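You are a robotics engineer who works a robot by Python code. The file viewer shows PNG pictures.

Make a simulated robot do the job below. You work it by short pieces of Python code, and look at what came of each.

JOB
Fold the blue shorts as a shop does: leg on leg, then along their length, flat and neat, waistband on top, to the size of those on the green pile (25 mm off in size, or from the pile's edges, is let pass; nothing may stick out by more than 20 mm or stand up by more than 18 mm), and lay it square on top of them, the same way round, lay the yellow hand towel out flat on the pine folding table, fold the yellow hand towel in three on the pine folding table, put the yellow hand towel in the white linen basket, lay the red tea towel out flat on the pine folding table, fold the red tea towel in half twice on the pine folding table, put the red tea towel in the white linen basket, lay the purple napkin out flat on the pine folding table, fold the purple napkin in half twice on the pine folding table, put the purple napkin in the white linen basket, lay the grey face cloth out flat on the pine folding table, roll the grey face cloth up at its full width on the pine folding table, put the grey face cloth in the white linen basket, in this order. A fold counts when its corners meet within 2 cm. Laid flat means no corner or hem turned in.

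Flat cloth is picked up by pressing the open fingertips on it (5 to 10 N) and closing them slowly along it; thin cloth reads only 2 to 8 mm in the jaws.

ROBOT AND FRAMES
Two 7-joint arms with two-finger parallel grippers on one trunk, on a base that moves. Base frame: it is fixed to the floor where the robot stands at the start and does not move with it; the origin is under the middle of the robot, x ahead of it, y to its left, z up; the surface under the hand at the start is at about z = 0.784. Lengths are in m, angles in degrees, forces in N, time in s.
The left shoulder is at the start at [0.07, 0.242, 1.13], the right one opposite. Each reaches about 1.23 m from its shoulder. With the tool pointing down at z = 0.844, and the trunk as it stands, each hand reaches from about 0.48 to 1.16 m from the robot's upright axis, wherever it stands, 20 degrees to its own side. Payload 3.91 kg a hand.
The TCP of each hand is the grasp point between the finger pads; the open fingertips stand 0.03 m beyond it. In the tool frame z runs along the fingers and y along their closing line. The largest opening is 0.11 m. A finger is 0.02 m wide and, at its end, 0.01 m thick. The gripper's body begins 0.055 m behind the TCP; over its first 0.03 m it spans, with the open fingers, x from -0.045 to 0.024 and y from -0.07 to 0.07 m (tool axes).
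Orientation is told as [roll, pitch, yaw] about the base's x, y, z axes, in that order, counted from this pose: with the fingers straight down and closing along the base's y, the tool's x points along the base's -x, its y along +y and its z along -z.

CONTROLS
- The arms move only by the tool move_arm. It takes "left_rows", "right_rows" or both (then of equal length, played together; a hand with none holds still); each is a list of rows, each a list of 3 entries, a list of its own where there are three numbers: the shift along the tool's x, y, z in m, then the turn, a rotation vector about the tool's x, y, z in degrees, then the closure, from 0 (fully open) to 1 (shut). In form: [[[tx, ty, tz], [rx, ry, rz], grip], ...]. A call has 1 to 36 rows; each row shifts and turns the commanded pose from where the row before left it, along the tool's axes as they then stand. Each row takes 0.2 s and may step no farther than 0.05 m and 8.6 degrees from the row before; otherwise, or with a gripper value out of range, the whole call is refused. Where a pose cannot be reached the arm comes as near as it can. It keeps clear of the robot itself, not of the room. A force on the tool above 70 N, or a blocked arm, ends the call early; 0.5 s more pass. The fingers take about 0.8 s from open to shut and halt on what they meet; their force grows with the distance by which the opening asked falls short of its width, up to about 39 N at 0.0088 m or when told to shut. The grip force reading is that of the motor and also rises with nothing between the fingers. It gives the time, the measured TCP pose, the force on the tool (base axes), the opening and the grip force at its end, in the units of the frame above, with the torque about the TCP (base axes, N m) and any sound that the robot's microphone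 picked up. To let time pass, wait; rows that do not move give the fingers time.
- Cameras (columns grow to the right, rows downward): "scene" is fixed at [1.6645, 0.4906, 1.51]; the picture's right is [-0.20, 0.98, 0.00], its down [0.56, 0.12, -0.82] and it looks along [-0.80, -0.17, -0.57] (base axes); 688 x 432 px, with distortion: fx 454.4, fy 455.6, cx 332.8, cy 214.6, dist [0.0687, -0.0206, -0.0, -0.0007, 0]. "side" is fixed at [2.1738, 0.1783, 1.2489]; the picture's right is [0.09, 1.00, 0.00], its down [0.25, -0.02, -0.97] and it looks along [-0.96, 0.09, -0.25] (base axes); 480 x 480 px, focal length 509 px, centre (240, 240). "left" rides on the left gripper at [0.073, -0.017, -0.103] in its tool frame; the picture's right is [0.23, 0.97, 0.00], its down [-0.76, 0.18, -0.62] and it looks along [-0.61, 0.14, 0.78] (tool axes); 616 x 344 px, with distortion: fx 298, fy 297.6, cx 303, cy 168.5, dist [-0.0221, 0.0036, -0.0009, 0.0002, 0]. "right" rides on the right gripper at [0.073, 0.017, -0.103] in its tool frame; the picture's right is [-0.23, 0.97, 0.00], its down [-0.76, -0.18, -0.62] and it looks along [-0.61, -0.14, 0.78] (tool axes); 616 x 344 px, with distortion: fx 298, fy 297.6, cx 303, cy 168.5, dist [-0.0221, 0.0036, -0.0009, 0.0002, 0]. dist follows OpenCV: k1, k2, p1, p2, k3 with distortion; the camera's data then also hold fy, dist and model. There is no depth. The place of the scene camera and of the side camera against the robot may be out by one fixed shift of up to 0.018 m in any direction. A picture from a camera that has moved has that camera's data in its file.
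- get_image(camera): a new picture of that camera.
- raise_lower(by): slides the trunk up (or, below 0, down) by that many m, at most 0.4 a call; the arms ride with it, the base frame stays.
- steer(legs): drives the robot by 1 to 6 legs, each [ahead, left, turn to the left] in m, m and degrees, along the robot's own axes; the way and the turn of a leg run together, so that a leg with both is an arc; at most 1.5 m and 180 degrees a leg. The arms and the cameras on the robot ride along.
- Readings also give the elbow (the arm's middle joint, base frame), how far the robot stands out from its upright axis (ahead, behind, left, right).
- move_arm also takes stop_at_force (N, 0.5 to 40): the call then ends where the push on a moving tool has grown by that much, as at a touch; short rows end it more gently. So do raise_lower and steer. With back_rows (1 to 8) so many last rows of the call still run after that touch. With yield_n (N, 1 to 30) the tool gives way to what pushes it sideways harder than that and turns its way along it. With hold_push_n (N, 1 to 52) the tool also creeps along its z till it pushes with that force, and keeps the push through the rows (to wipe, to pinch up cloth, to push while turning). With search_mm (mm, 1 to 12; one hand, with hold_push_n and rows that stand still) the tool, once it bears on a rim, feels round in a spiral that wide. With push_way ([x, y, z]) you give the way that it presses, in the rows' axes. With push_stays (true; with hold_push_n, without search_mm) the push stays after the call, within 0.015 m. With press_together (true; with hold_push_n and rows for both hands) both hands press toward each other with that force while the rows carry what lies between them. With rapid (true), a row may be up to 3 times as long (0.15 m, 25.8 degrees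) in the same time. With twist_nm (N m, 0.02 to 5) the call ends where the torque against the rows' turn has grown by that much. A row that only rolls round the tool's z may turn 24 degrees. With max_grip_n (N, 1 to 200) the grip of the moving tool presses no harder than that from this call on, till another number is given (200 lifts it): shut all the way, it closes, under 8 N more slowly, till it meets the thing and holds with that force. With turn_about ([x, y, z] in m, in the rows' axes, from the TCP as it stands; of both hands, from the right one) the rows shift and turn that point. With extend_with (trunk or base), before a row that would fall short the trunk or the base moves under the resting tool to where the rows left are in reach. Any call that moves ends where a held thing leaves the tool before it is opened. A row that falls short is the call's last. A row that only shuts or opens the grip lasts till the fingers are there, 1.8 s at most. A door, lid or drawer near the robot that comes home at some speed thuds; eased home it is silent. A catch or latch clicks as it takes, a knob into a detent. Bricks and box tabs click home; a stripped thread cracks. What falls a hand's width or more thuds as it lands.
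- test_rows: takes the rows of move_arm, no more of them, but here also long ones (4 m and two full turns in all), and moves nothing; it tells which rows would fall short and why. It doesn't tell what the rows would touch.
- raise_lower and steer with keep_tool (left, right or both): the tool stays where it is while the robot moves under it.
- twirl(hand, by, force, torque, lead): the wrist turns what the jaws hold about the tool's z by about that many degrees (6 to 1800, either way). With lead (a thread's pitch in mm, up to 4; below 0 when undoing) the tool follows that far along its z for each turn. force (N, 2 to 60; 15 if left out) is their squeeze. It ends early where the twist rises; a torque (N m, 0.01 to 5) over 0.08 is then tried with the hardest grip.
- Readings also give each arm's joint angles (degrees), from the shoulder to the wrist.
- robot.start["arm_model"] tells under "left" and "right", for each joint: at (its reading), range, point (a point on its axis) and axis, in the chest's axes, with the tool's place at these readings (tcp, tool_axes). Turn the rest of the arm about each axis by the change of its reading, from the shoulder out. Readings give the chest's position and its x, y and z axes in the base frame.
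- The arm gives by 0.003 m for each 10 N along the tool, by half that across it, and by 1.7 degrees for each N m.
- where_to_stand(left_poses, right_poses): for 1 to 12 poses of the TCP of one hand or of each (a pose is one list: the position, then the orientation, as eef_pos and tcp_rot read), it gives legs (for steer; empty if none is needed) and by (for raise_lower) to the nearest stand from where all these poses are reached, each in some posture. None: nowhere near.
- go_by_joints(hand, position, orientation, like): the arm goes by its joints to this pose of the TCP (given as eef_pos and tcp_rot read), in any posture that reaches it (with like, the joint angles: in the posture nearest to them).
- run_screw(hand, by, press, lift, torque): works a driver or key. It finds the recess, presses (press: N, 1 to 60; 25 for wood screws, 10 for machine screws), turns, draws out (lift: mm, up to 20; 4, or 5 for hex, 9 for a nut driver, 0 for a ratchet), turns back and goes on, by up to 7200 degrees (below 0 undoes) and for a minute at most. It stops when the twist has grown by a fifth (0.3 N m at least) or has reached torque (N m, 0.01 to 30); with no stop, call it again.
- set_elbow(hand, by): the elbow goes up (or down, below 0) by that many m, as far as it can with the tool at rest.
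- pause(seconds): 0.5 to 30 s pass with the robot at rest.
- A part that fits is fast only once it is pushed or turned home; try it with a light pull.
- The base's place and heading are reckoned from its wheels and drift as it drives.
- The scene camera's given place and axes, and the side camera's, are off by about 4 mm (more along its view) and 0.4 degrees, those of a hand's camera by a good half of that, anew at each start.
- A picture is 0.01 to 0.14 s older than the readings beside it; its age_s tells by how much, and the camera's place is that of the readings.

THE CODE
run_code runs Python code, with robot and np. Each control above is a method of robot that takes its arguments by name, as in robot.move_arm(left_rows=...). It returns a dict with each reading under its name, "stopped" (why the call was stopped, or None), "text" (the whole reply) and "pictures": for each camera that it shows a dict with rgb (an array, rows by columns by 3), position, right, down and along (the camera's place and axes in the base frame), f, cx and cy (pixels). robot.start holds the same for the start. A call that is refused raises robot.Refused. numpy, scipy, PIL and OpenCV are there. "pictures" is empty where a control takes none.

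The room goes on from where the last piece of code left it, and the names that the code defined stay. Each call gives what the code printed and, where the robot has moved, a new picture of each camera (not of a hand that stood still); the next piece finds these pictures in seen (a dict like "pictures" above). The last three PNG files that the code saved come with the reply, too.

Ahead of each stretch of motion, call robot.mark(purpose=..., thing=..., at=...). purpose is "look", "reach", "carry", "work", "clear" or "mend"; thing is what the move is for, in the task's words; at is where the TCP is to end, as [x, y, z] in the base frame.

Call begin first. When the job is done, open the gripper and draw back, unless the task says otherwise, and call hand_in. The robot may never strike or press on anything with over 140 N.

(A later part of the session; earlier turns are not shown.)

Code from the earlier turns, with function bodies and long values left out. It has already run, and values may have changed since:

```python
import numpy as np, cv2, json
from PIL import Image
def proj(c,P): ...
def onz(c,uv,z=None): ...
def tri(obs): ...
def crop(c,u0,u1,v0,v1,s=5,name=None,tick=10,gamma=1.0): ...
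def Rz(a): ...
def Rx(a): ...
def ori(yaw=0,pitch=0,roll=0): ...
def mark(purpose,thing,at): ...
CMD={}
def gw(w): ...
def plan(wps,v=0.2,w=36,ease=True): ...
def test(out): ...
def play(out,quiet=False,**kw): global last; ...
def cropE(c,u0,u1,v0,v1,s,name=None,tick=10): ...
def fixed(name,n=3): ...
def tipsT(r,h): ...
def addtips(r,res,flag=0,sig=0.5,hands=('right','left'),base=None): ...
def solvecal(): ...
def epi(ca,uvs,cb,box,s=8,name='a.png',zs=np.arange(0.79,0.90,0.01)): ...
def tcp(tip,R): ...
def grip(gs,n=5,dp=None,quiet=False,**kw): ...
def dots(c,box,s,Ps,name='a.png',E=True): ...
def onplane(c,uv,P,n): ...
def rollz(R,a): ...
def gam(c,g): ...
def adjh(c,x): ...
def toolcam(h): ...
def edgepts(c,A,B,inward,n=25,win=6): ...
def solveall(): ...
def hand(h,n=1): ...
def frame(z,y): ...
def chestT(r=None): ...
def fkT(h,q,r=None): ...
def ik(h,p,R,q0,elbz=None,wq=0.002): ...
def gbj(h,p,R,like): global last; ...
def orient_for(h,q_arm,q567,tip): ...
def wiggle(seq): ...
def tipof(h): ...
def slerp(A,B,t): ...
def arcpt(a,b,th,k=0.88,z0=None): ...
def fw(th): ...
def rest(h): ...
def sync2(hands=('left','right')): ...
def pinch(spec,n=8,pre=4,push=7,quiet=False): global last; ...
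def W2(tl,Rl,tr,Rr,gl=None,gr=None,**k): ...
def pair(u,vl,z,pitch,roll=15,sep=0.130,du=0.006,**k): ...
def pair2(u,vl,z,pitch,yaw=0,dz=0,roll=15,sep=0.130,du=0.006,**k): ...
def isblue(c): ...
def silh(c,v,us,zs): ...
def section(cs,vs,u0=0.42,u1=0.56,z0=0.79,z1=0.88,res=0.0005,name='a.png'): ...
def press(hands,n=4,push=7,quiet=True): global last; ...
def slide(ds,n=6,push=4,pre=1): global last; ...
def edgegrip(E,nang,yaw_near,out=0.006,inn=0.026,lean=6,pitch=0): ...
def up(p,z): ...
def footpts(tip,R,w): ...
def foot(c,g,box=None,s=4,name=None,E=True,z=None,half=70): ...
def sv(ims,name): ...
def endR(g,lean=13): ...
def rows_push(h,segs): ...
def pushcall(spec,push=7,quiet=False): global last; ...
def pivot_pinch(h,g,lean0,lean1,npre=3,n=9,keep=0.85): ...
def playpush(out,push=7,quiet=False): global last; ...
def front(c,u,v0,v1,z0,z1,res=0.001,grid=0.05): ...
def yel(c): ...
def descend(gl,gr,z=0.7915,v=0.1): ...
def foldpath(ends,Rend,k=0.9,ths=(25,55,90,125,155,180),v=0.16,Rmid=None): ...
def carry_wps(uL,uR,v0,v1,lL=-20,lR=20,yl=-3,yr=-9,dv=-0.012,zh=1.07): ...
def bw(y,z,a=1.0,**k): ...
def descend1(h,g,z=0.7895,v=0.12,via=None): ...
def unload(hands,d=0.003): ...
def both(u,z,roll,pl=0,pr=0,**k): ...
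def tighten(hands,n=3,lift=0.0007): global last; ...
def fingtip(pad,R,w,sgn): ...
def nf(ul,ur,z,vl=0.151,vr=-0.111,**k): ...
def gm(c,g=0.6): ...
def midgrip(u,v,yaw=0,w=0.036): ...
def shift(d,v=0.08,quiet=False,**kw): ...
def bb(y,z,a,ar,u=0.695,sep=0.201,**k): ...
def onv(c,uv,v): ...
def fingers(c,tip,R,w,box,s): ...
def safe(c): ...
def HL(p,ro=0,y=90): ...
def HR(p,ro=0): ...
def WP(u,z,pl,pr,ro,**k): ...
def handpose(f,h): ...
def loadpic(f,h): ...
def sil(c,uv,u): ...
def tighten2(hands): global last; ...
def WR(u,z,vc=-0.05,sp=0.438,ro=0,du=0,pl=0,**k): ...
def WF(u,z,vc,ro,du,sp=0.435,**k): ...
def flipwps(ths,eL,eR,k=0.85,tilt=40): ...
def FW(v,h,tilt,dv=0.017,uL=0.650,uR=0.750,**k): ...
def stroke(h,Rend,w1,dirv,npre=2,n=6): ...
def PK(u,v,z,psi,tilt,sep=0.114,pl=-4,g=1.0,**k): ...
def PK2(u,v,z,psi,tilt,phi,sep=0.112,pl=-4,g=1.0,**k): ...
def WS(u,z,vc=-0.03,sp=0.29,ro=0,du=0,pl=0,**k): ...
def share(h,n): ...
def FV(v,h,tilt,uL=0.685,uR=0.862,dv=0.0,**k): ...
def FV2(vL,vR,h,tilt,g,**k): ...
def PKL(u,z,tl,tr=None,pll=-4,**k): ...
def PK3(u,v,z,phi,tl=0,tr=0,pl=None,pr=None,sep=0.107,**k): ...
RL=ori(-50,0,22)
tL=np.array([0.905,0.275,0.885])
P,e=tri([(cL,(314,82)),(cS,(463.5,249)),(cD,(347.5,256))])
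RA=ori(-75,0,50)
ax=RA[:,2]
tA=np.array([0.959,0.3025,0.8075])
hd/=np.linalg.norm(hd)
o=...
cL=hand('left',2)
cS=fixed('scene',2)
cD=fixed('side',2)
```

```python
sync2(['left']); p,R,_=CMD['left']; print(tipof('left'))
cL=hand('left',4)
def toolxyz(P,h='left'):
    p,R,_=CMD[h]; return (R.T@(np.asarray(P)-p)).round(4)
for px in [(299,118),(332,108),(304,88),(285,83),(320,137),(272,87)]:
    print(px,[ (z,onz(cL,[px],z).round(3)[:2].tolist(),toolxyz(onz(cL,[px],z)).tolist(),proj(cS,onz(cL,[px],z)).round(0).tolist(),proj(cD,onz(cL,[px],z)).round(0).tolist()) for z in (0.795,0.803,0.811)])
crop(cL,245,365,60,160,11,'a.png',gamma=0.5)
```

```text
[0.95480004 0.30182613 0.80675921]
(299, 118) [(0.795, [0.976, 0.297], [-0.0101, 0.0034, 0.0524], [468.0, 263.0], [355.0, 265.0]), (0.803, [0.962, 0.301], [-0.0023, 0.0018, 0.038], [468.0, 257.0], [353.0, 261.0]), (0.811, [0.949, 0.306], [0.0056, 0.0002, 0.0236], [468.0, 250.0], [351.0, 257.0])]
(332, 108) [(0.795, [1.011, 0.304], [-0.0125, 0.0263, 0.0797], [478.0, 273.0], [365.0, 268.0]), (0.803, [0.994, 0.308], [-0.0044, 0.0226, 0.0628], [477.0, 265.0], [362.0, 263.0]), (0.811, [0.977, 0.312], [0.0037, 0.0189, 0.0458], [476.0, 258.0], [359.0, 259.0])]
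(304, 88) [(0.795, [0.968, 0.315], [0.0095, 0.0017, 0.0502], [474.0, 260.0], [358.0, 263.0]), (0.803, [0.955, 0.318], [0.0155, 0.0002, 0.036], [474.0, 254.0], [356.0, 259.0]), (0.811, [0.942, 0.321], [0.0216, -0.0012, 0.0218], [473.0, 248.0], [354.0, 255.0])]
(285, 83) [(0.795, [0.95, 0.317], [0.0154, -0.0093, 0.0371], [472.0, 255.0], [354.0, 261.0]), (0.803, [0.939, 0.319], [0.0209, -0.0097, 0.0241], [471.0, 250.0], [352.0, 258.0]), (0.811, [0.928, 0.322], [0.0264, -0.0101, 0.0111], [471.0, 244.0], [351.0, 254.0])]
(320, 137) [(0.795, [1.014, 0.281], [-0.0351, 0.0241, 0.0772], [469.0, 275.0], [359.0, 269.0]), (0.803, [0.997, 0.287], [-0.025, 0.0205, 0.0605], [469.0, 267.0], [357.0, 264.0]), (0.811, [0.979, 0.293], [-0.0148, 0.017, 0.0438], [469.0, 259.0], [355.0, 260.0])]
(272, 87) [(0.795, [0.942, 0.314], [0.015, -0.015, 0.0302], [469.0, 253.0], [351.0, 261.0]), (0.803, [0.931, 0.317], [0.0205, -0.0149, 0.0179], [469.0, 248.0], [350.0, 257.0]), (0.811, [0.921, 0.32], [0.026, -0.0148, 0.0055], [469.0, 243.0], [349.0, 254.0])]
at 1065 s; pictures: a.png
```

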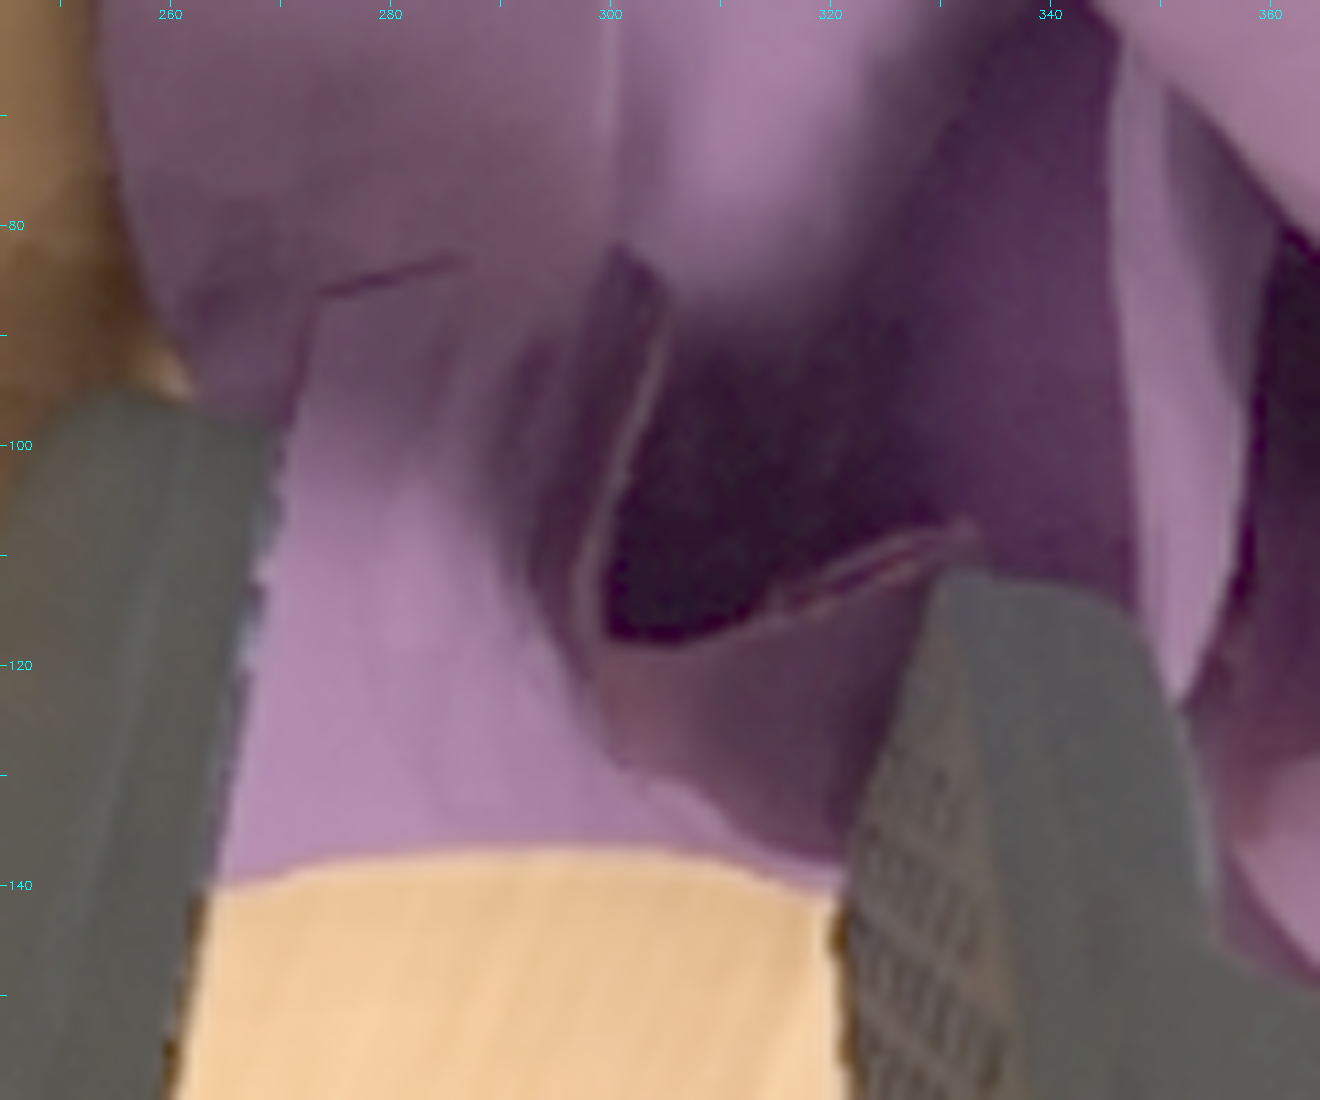

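```python
t0=tipof('left'); yv=RA[:,1]*np.sign(RA[2,1])
t1=t0-0.016*hd+yv*0.007
mark('mend','purple napkin corner',tcp(t1,RA))
o=plan([{'left':(tcp(t0-0.012*hd+yv*0.001,RA),RA,gw(0.030))},{'left':(tcp(t1,RA),RA,gw(0.042)),'n':2}],v=0.05)
r=play(o)
cL=hand('left',3); cS=fixed('scene',2); cD=fixed('side',2)
sv([crop(cL,235,385,40,160,6,gamma=0.55),crop(cS,440,495,225,280,12,gamma=0.65)],'a.png'); crop(cD,325,375,235,280,14,'b.png',gamma=0.65)
```

```text
t 1066.9 stopped: None
L [0.9242 0.2928 0.8296] ypr [-75.1   0.1  49.8] F [ 0.1 -0.4 -0.3] w 0.045 g 0.1 q [86, 41, -124, 84, 23, -45, 16] elb [0.48 0.5  1.25]
R [ 0.8188 -0.2485  1.03  ] ypr [160.1   0.2   0.6] F [-1.  -0.4  0.4] w 0.0326 g 0.0 q [74, 38, -77, 92, -103, 94, 72] elb [ 0.49 -0.62  1.19]
chest [-0.02  -0.076  1.309]
  > left joints allow a turn about the tool's z of: [200.0, -270.0]
  > stops so far: 2
  ! off left [ 0.0027 -0.0001 -0.0018] 0.2
at 1067 s; pictures: scene, left, side, a.png, b.png
```

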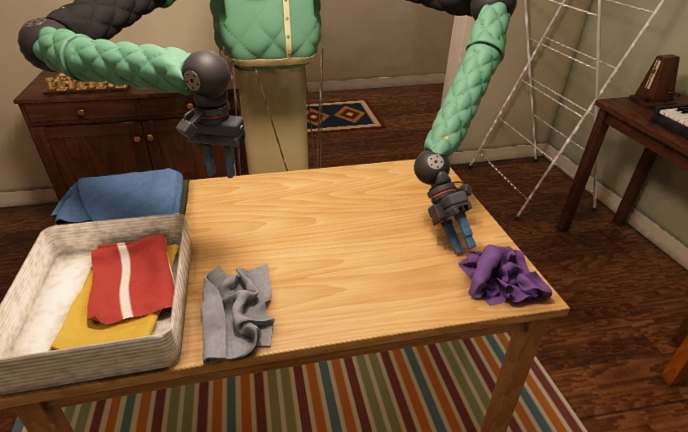

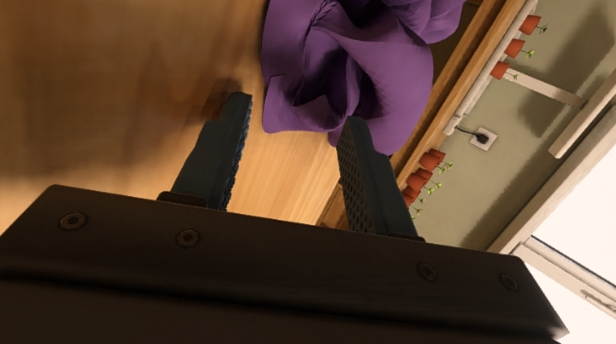

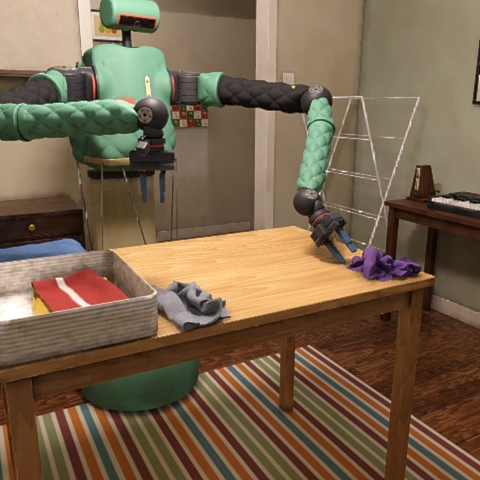

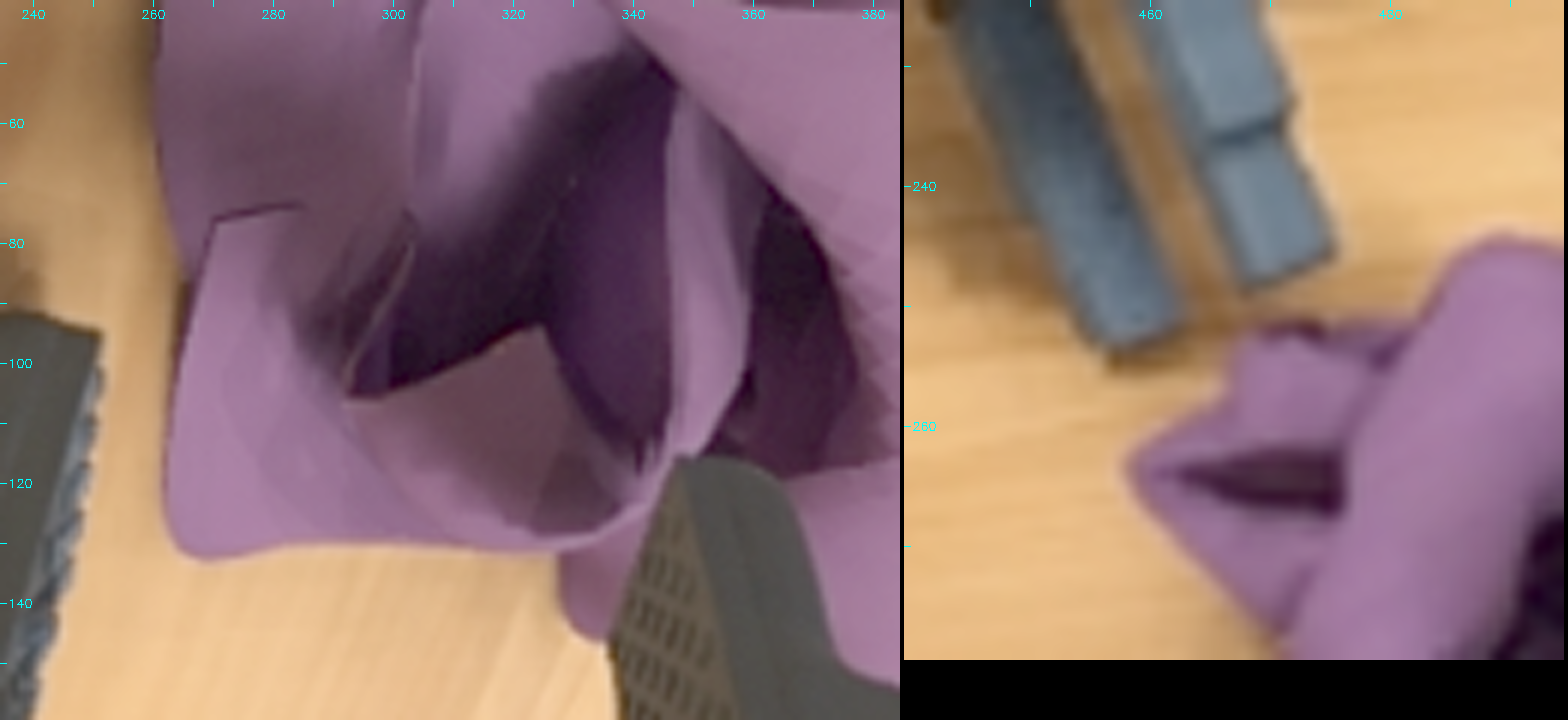

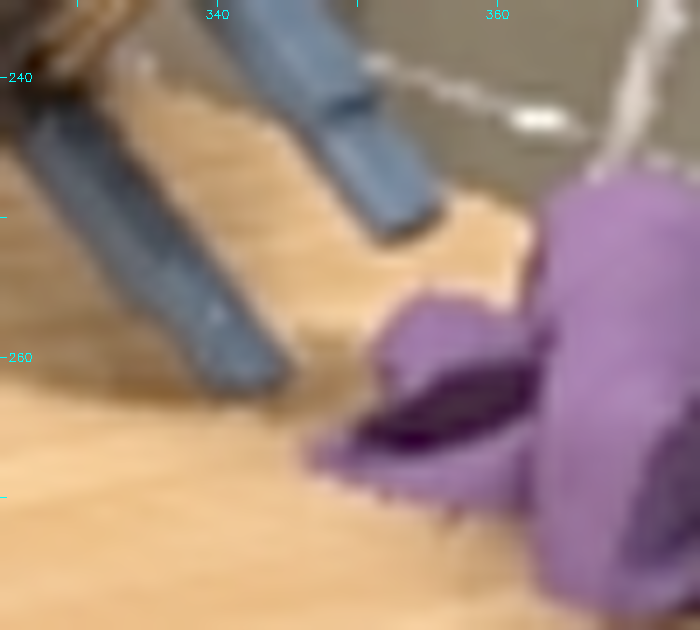

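```python
cS=fixed('scene',8); cD=fixed('side',8)
for a,b in [((535,271),(404.5,255.5)),((542.5,280),(410,260)),((550,290),(420,265)),((528,272),(399,259)),((520,273),(396,259.5)),((517,280),(393,263)),((536,288),(409.5,264)),((512,250),(382,251.5)),((509,262),(387.5,254.5)),((522,251),(386,259))]:
    P,e=tri([(cS,a),(cD,b)]); print(a,P.round(3),e, proj(cL,P).round(0))
sv([crop(cS,500,560,240,305,13,gamma=0.6),crop(cD,378,428,245,285,15,gamma=0.6)],'a.png')
crop(cL,330,500,0,100,8,'b.png',gamma=0.6)
```

```text
(535, 271) [1.061 0.404 0.831] [[-0.3, -0.1], [0.2, 0.1]] [476.  -8.]
(542.5, 280) [1.078 0.412 0.82 ] [[-1.2, -0.6], [0.9, 0.2]] [470. -16.]
(550, 290) [1.105 0.418 0.813] [[0.4, 0.3], [-0.3, -0.1]] [470. -15.]
(528, 272) [1.048 0.398 0.817] [[-0.5, -0.2], [0.4, 0.1]] [449. -12.]
(520, 273) [1.054 0.378 0.821] [[0.5, 0.4], [-0.5, -0.1]] [438.  24.]
(517, 280) [1.063 0.364 0.814] [[-1.1, -0.6], [0.9, 0.3]] [421.  44.]
(536, 288) [1.098 0.388 0.818] [[-0.3, -0.1], [0.3, 0.1]] [452.  23.]
(512, 250) [0.976 0.399 0.821] [[-0.2, -0.1], [0.1, 0.1]] [434. -67.]
(509, 262) [1.029 0.365 0.832] [[1.5, 1.0], [-1.3, -0.4]] [436.  42.]
(522, 251) [0.937 0.455 0.779] [[-0.5, -0.2], [0.4, 0.1]] [  nan -356.]
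at 1067 s; pictures: a.png, b.png
```

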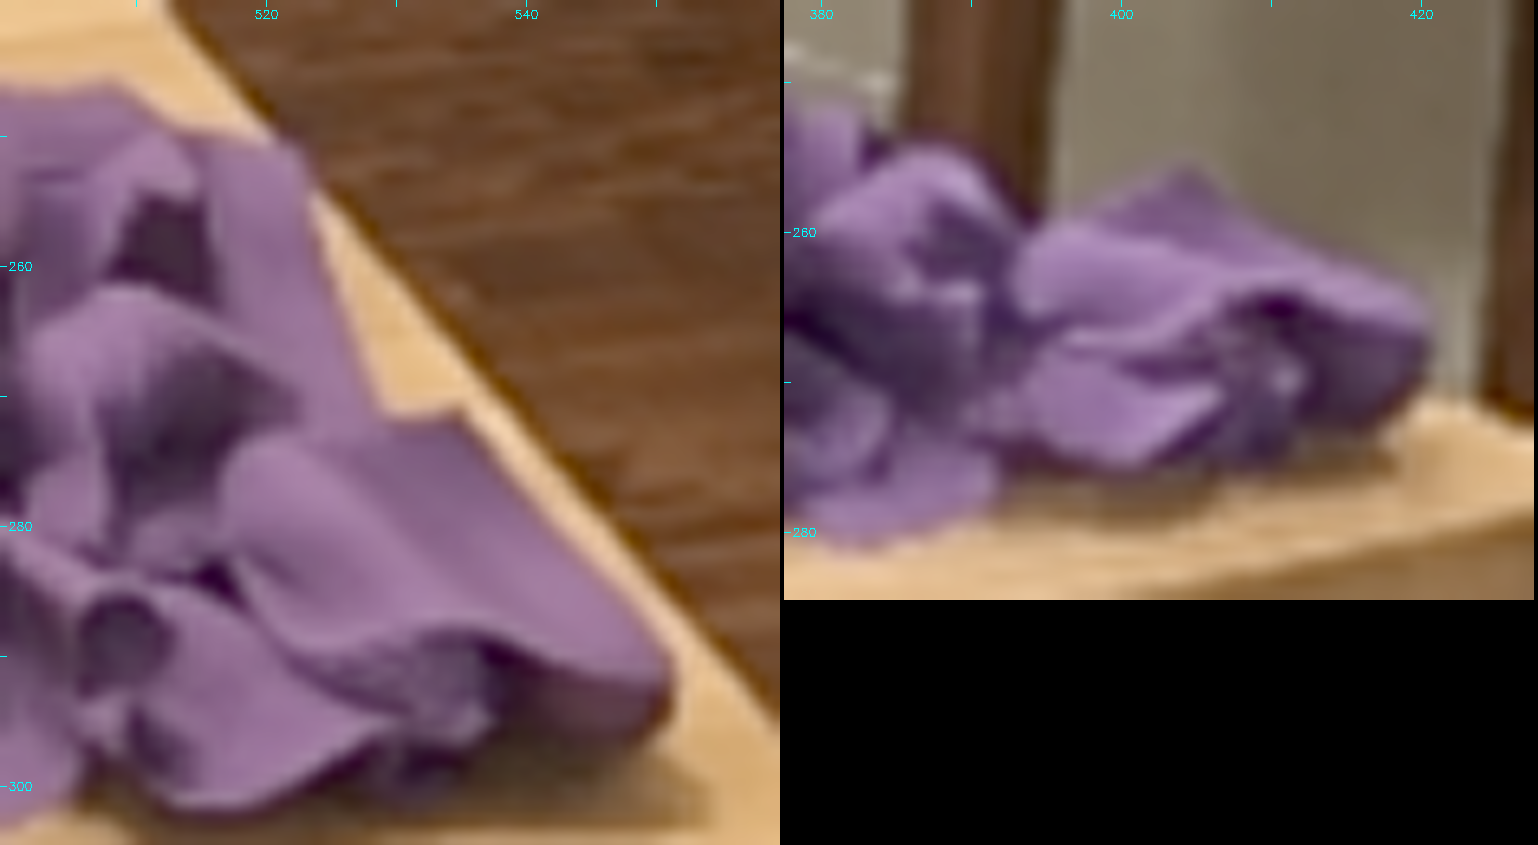

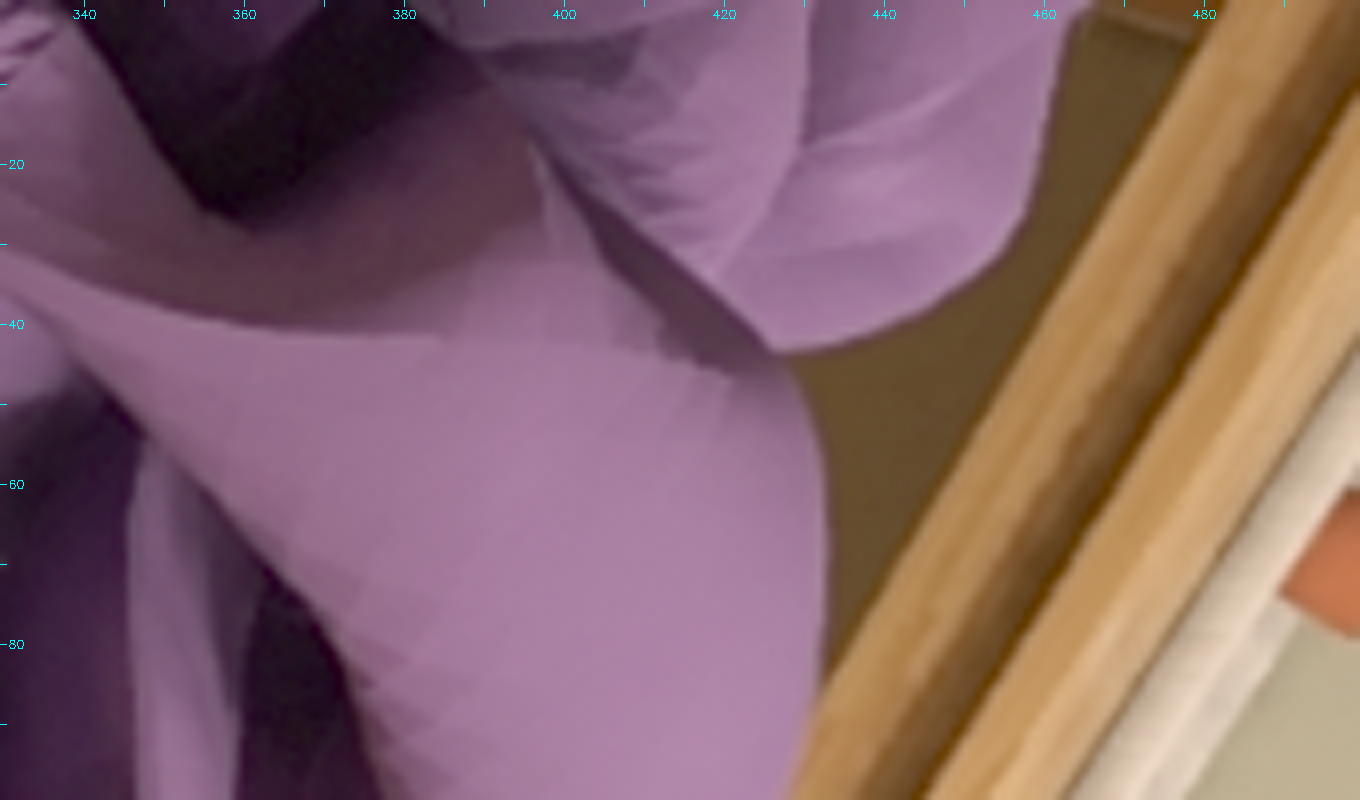

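```python
sync2(['left']); cL=hand('left',4)
for px in [(291.5,106),(324,94),(305,121),(325,130),(303,76),(270,76),(263,120),(268,132),(298,92)]:
    print(px)
    for z in (0.788,0.795,0.802,0.809,0.816):
        P=onz(cL,[px],z); print('   ',P.round(3),toolxyz(P),proj(cS,P).round(1),proj(cD,P).round(1))
sv([cropE(cS,452,484,245,275,24,tick=5),cropE(cD,342,366,250,274,30,tick=5)],'a.png')
```

```text
(291.5, 106)
    [0.972 0.298 0.788] [-0.0095 -0.0017  0.0642] [467.4 264.5] [353.6 266.5]
    [0.961 0.301 0.795] [-0.0036 -0.0025  0.0523] [467.3 259.1] [352.2 263.1]
    [0.95  0.304 0.802] [ 0.0024 -0.0034  0.0405] [467.2 253.8] [350.9 259.7]
    [0.939 0.308 0.809] [ 0.0083 -0.0043  0.0286] [467.1 248.5] [349.5 256.3]
    [0.929 0.311 0.816] [ 0.0143 -0.0051  0.0168] [467.  243.3] [348.2 253. ]
(324, 94)
    [1.004 0.307 0.788] [-0.0084  0.0201  0.0899] [477.3 273.2] [363.6 269.2]
    [0.991 0.31  0.795] [-0.0025  0.0177  0.0762] [476.4 267. ] [361.4 265.5]
    [0.978 0.313 0.802] [0.0034 0.0153 0.0625] [475.6 260.9] [359.3 261.8]
    [0.965 0.315 0.809] [0.0092 0.0129 0.0489] [474.7 254.9] [357.2 258.2]
    [0.952 0.318 0.816] [0.0151 0.0105 0.0352] [473.9 249. ] [355.1 254.7]
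(305, 121)
    [0.995 0.287 0.788] [-0.0259  0.0109  0.0789] [467.1 271.5] [355.7 269.3]
    [0.982 0.291 0.795] [-0.0188  0.0091  0.066 ] [467.  265.5] [354.2 265.6]
    [0.97  0.295 0.802] [-0.0117  0.0074  0.0531] [466.9 259.6] [352.7 261.9]
    [0.957 0.299 0.809] [-0.0046  0.0056  0.0402] [466.8 253.7] [351.2 258.3]
    [0.945 0.303 0.816] [0.0025 0.0038 0.0273] [466.8 247.9] [349.7 254.7]
(325, 130)
    [1.031 0.278 0.788] [-0.0438  0.0318  0.1036] [470.  282.6] [361.6 273.3]
    [1.016 0.282 0.795] [-0.0354  0.0285  0.0889] [469.7 275.5] [359.5 269.2]
    [1.001 0.287 0.802] [-0.027   0.0253  0.0743] [469.4 268.6] [357.5 265.1]
    [0.986 0.292 0.809] [-0.0186  0.022   0.0596] [469.1 261.8] [355.5 261.2]
    [0.971 0.297 0.816] [-0.0103  0.0188  0.045 ] [468.8 255.1] [353.6 257.3]
(303, 76)
    [0.971 0.317 0.788] [0.0093 0.0011 0.0675] [475.  263.4] [358.7 265.6]
    [0.96  0.319 0.795] [0.0139 0.0001 0.0554] [474.3 258.1] [356.9 262.2]
    [0.95  0.321 0.802] [ 0.0185 -0.001   0.0433] [473.7 252.9] [355.2 258.9]
    [0.939 0.323 0.809] [ 0.0231 -0.002   0.0312] [473.  247.7] [353.5 255.6]
    [0.928 0.325 0.816] [ 0.0277 -0.0031  0.0192] [472.3 242.6] [351.8 252.4]
(270, 76)
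    [0.943 0.314 0.788] [ 0.0137 -0.0172  0.0459] [468.7 255.8] [351.6 263.1]
    [0.934 0.316 0.795] [ 0.018  -0.0169  0.0353] [468.5 251.2] [350.4 260. ]
    [0.925 0.318 0.802] [ 0.0223 -0.0167  0.0248] [468.3 246.6] [349.2 256.9]
    [0.917 0.32  0.809] [ 0.0266 -0.0165  0.0142] [468.1 242.1] [348.  253.8]
    [0.908 0.322 0.816] [ 0.0309 -0.0162  0.0037] [467.9 237.5] [346.9 250.8]
(263, 120)
    [0.95  0.289 0.788] [-0.0127 -0.0169  0.0462] [459.9 258.9] [346.3 264.9]
    [0.941 0.292 0.795] [-0.0065 -0.0166  0.0356] [460.4 254.1] [345.5 261.6]
    [0.931 0.296 0.802] [-0.0004 -0.0164  0.0251] [460.8 249.2] [344.7 258.4]
    [0.922 0.3   0.809] [ 0.0058 -0.0162  0.0145] [461.3 244.4] [343.9 255.2]
    [0.913 0.304 0.816] [ 0.012  -0.016   0.0039] [461.7 239.6] [343.2 252. ]
(268, 132)
    [0.959 0.28  0.788] [-0.0229 -0.0128  0.0509] [458.1 261.7] [345.9 266.1]
    [0.949 0.285 0.795] [-0.016  -0.0129  0.04  ] [458.7 256.6] [345.1 262.7]
    [0.939 0.289 0.802] [-0.0091 -0.013   0.0291] [459.3 251.5] [344.4 259.4]
    [0.929 0.294 0.809] [-0.0022 -0.013   0.0182] [459.9 246.4] [343.6 256. ]
    [0.919 0.298 0.816] [ 0.0047 -0.0131  0.0073] [460.5 241.4] [342.9 252.7]
(298, 92)
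    [0.973 0.307 0.788] [-0.0008  0.0004  0.0666] [471.3 264.3] [356.3 266.2]
    [0.962 0.31  0.795] [ 0.0046 -0.0006  0.0546] [470.9 258.9] [354.7 262.8]
    [0.951 0.312 0.802] [ 0.0099 -0.0016  0.0426] [470.5 253.6] [353.2 259.4]
    [0.94  0.315 0.809] [ 0.0152 -0.0026  0.0306] [470.1 248.4] [351.7 256.1]
    [0.929 0.317 0.816] [ 0.0206 -0.0036  0.0185] [469.7 243.2] [350.1 252.8]
at 1067 s; pictures: a.png
```

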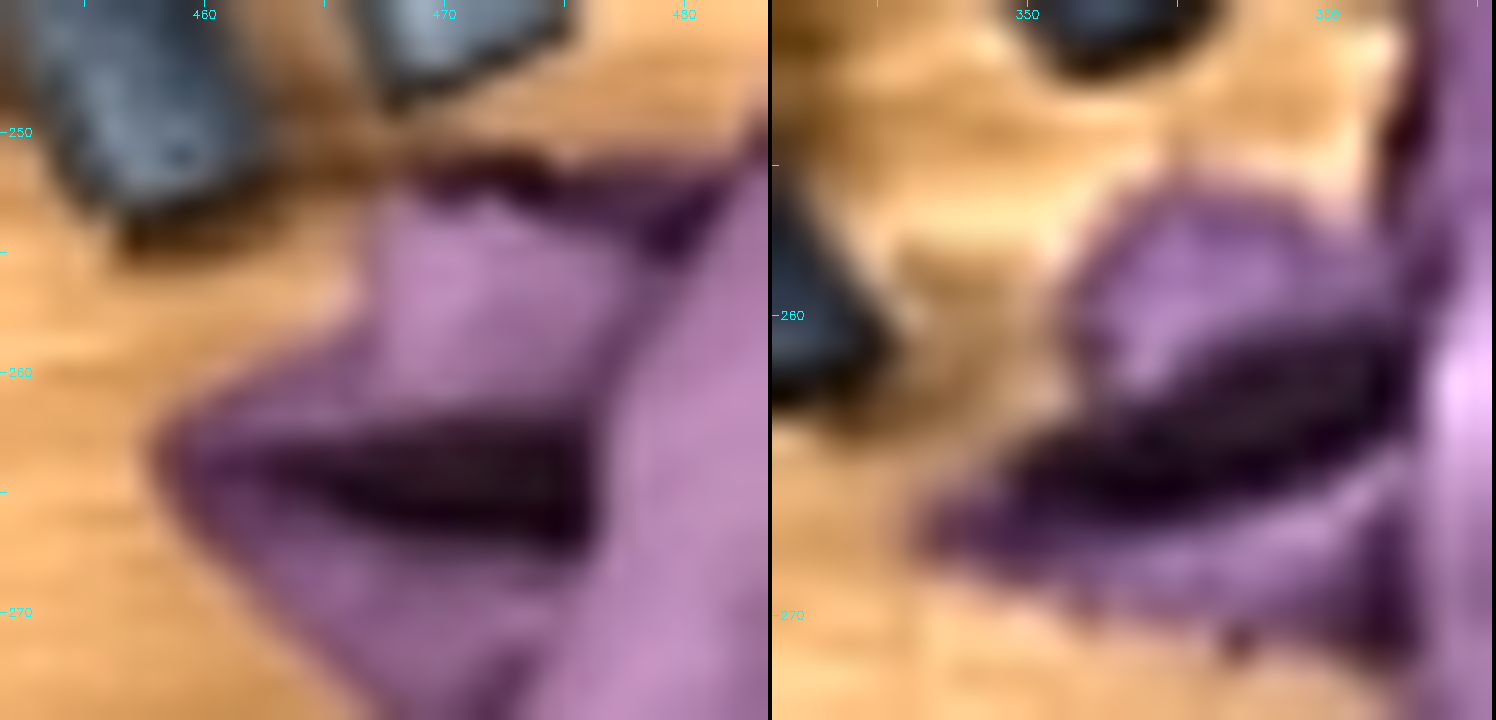

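```python
T=np.array([0.950,0.304,0.802])
R1=ori(-84,0,50)
best=None
for s in (12,-12):
    Rt=R1@Rz(s); n=Rt[:,1]*np.sign(Rt[2,1]); print(s,n.round(2))
    if n[1]<-0.01: best=Rt
RA=best; ax=RA[:,2]; n=RA[:,1]*np.sign(RA[2,1]); xs=RA[:,0]*np.sign(RA[1,0]); hd=np.array([ax[0],ax[1],0]); hd/=np.linalg.norm(hd)
w=0.042
E0=T+0.007*ax-0.0025*n-0.002*xs; E1=E0+0.010*hd+[0,0,0.0005]
print(E0,E1,'lowest',min((E1-0.01*n+k*0.01*xs)[2] for k in(-1,1)))
tp=lambda E:tcp(E+n*w/2,RA)
mark('reach','purple napkin corner',tp(E1))
o=plan([{'left':(tp(E0-0.02*ax),RA,gw(w))},{'left':(tp(E0),RA,None)},{'left':(tp(E1),RA,None)}],v=0.035)
print(test(o)); r=play(o)
cL=hand('left',3); cS=fixed('scene',2); cD=fixed('side',2)
sv([crop(cL,225,375,50,170,6,gamma=0.55),crop(cS,440,495,225,280,12,gamma=0.65)],'a.png'); crop(cD,325,375,235,280,14,'b.png',gamma=0.65)
```

```text
12 [ 0.65 -0.14  0.75]
-12 [0.6  0.27 0.75]
[0.95365403 0.30293963 0.79530869] [0.96359925 0.30398491 0.79580869] lowest 0.7867229449111157
every row is in reach
t 1068.9 stopped: None
L [0.9542 0.2973 0.8299] ypr [-91.7   9.5  49.5] F [ 0.2  0.9 -0.8] w 0.042 g 0.0 q [85, 41, -124, 80, 22, -35, -3] elb [0.47 0.5  1.24]
R [ 0.8187 -0.2484  1.03  ] ypr [160.1   0.2   0.6] F [-0.1  0.4 -0.6] w 0.0326 g 0.0 q [74, 38, -77, 92, -102, 94, 72] elb [ 0.49 -0.62  1.19]
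chest [-0.021 -0.076  1.306]
  > left joints allow a turn about the tool's z of: [190.0, -300.0]
  > stops so far: 2
at 1069 s; pictures: scene, left, side, a.png, b.png
```

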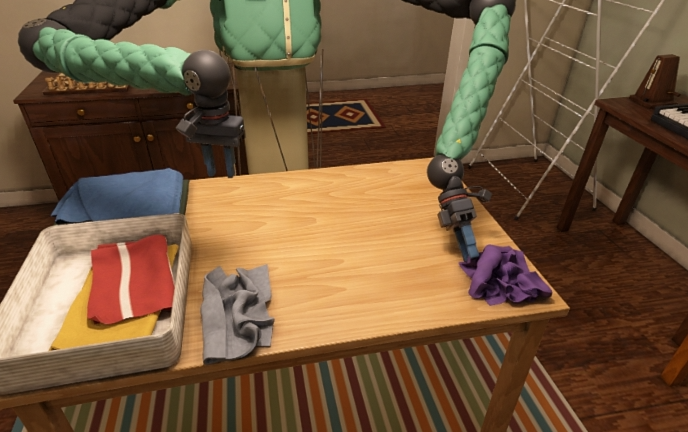

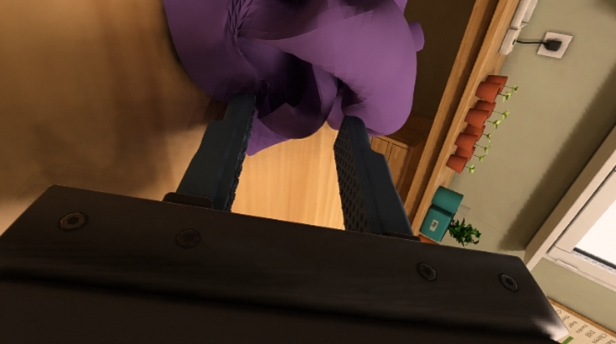

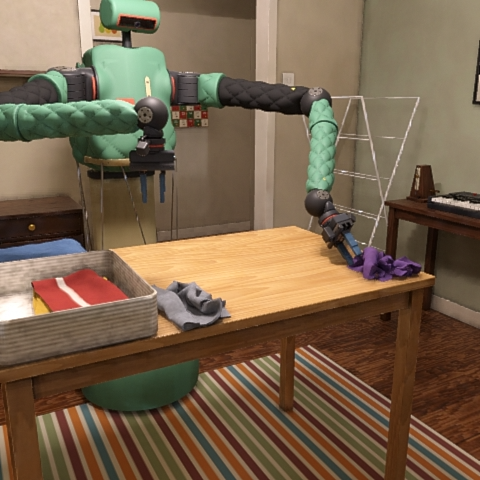

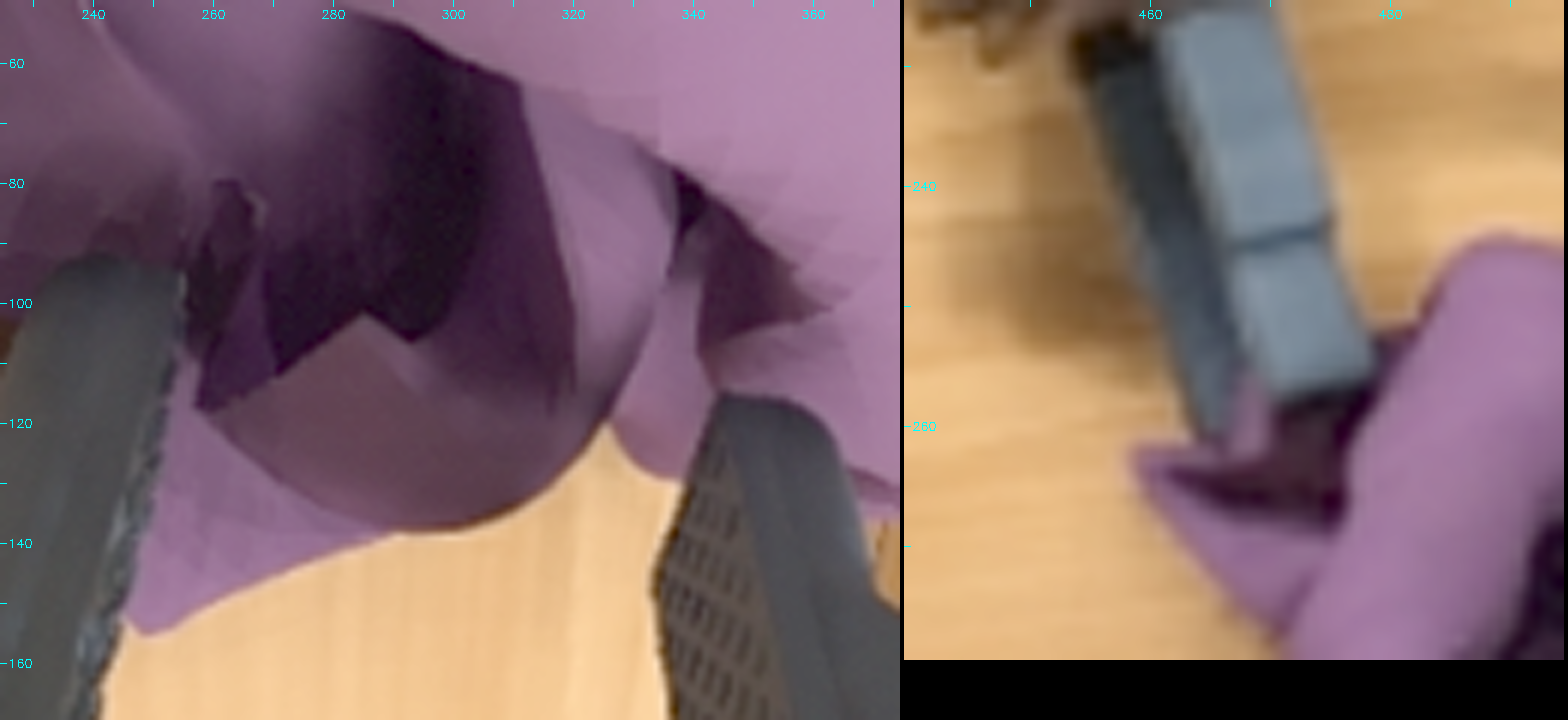

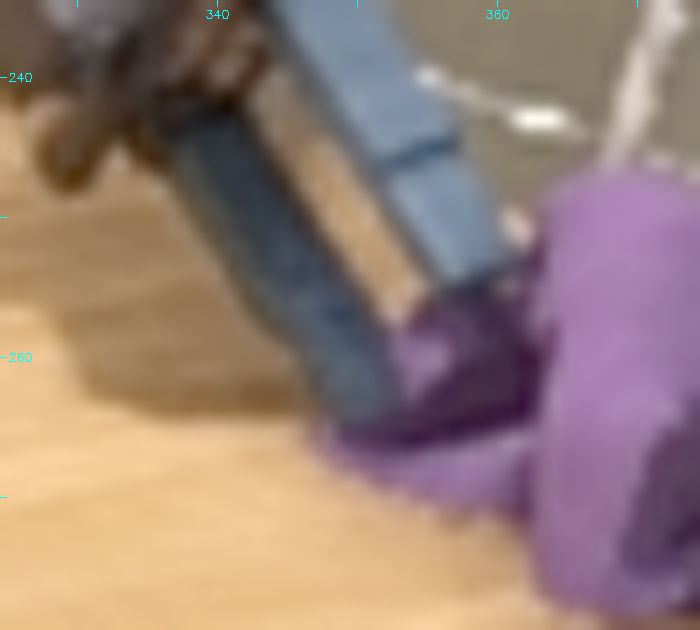

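```python
L=[]
for i in range(5):
    s=(i+1)/5; wi=w*(1-s); Ei=E1+hd*0.005*min(1,s*1.7)+np.array([0,0,0.003*s])
    L.append((tcp(Ei+n*wi/2,RA),RA,gw(wi)))
r=play({'left':L+[L[-1]]*3},max_grip_n=10)
cL=hand('left',3); cS=fixed('scene',2); cD=fixed('side',2)
sv([crop(cL,225,375,50,170,6,gamma=0.55),crop(cS,440,495,225,280,12,gamma=0.65)],'a.png')
```

```text
t 1070.9 stopped: None
L [0.9466 0.3    0.817 ] ypr [-91.7   9.3  49.9] F [ 0.7 -0.8  1.3] w 0.0099 g 0.7 q [83, 42, -123, 80, 20, -35, -1] elb [0.47 0.51 1.24]
R [ 0.8188 -0.2484  1.03  ] ypr [160.1   0.2   0.6] F [-0.1 -0.2  0. ] w 0.0326 g 0.1 q [74, 38, -77, 92, -102, 94, 72] elb [ 0.49 -0.62  1.19]
chest [-0.021 -0.077  1.306]
  > left joints allow a turn about the tool's z of: [190.0, -300.0]
  > stops so far: 2
  ! off left [ 0.0009 -0.0021 -0.0011] 0.5
at 1072 s; pictures: scene, left, side, a.png
```

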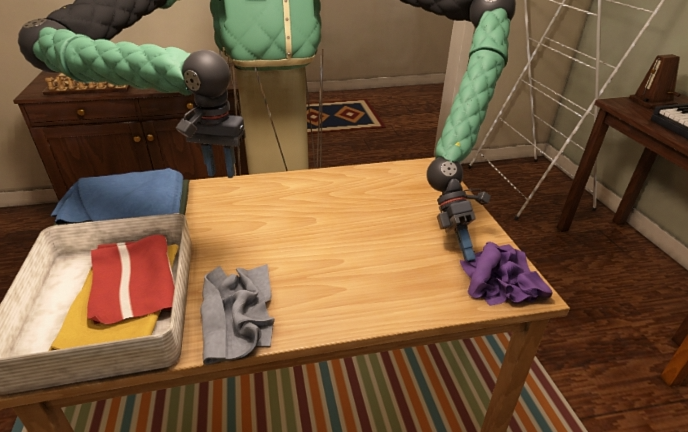

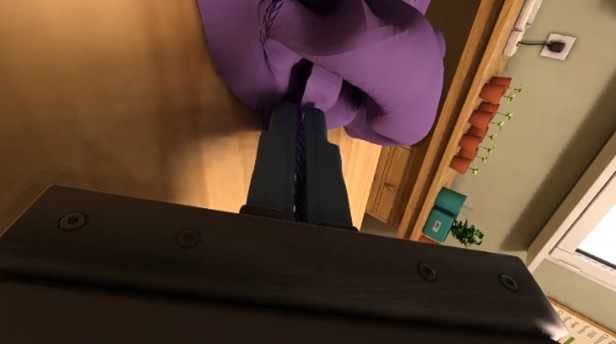

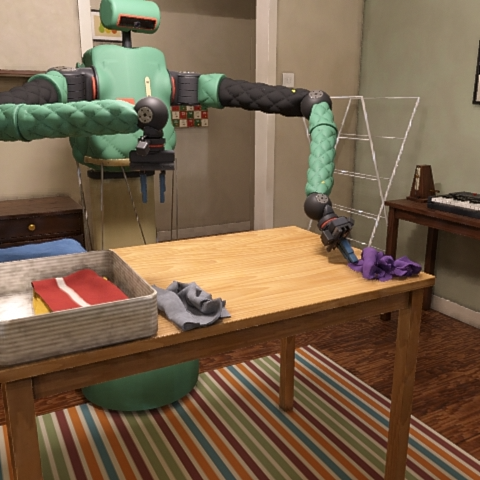

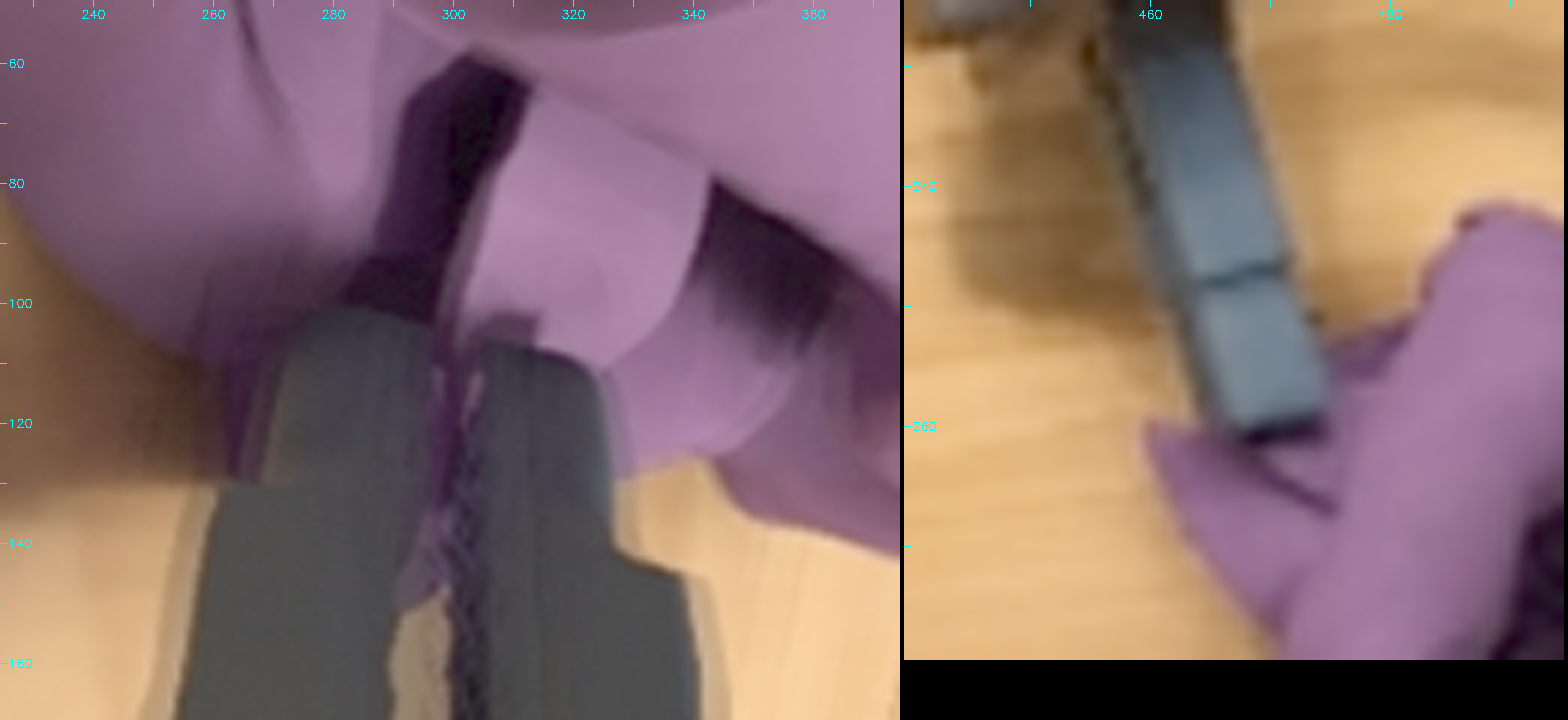

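```python
sync2(['left']); t0=tipof('left')
mark('carry','purple napkin',[0.80,0.10,1.25])
o=plan([{'left':(tcp(t0+[-0.012,-0.004,0.02],RA),RA,1.0)},{'left':(tcp(t0+[-0.04,-0.025,0.06],ori(-88,4,40)),ori(-88,4,40),1.0)}],v=0.1)
print(test(o)); r=play(o)
cL=hand('left',2); cS=fixed('scene',2)
sv([crop(cL,200,420,0,170,4,gamma=0.55),crop(cS,410,560,180,310,5,gamma=0.65)],'a.png')
```

```text
every row is in reach
t 1073.1 stopped: None
L [0.9099 0.276  0.8794] ypr [-88.    3.9  39.9] F [-0.6 -0.3 -0.3] w 0.0029 g 12.0 q [90, 45, -122, 88, 42, -41, -13] elb [0.46 0.52 1.29]
R [ 0.8189 -0.2485  1.0299] ypr [160.1   0.2   0.6] F [0.2 0.1 0. ] w 0.0326 g 0.0 q [74, 38, -77, 92, -103, 94, 72] elb [ 0.49 -0.62  1.2 ]
chest [-0.02  -0.078  1.311]
  > left joints allow a turn about the tool's z of: [180.0, -280.0]
  > stops so far: 2
  ! off left [ 0.0019  0.0008 -0.0024] 0.1
at 1073 s; pictures: scene, left, side, a.png
```

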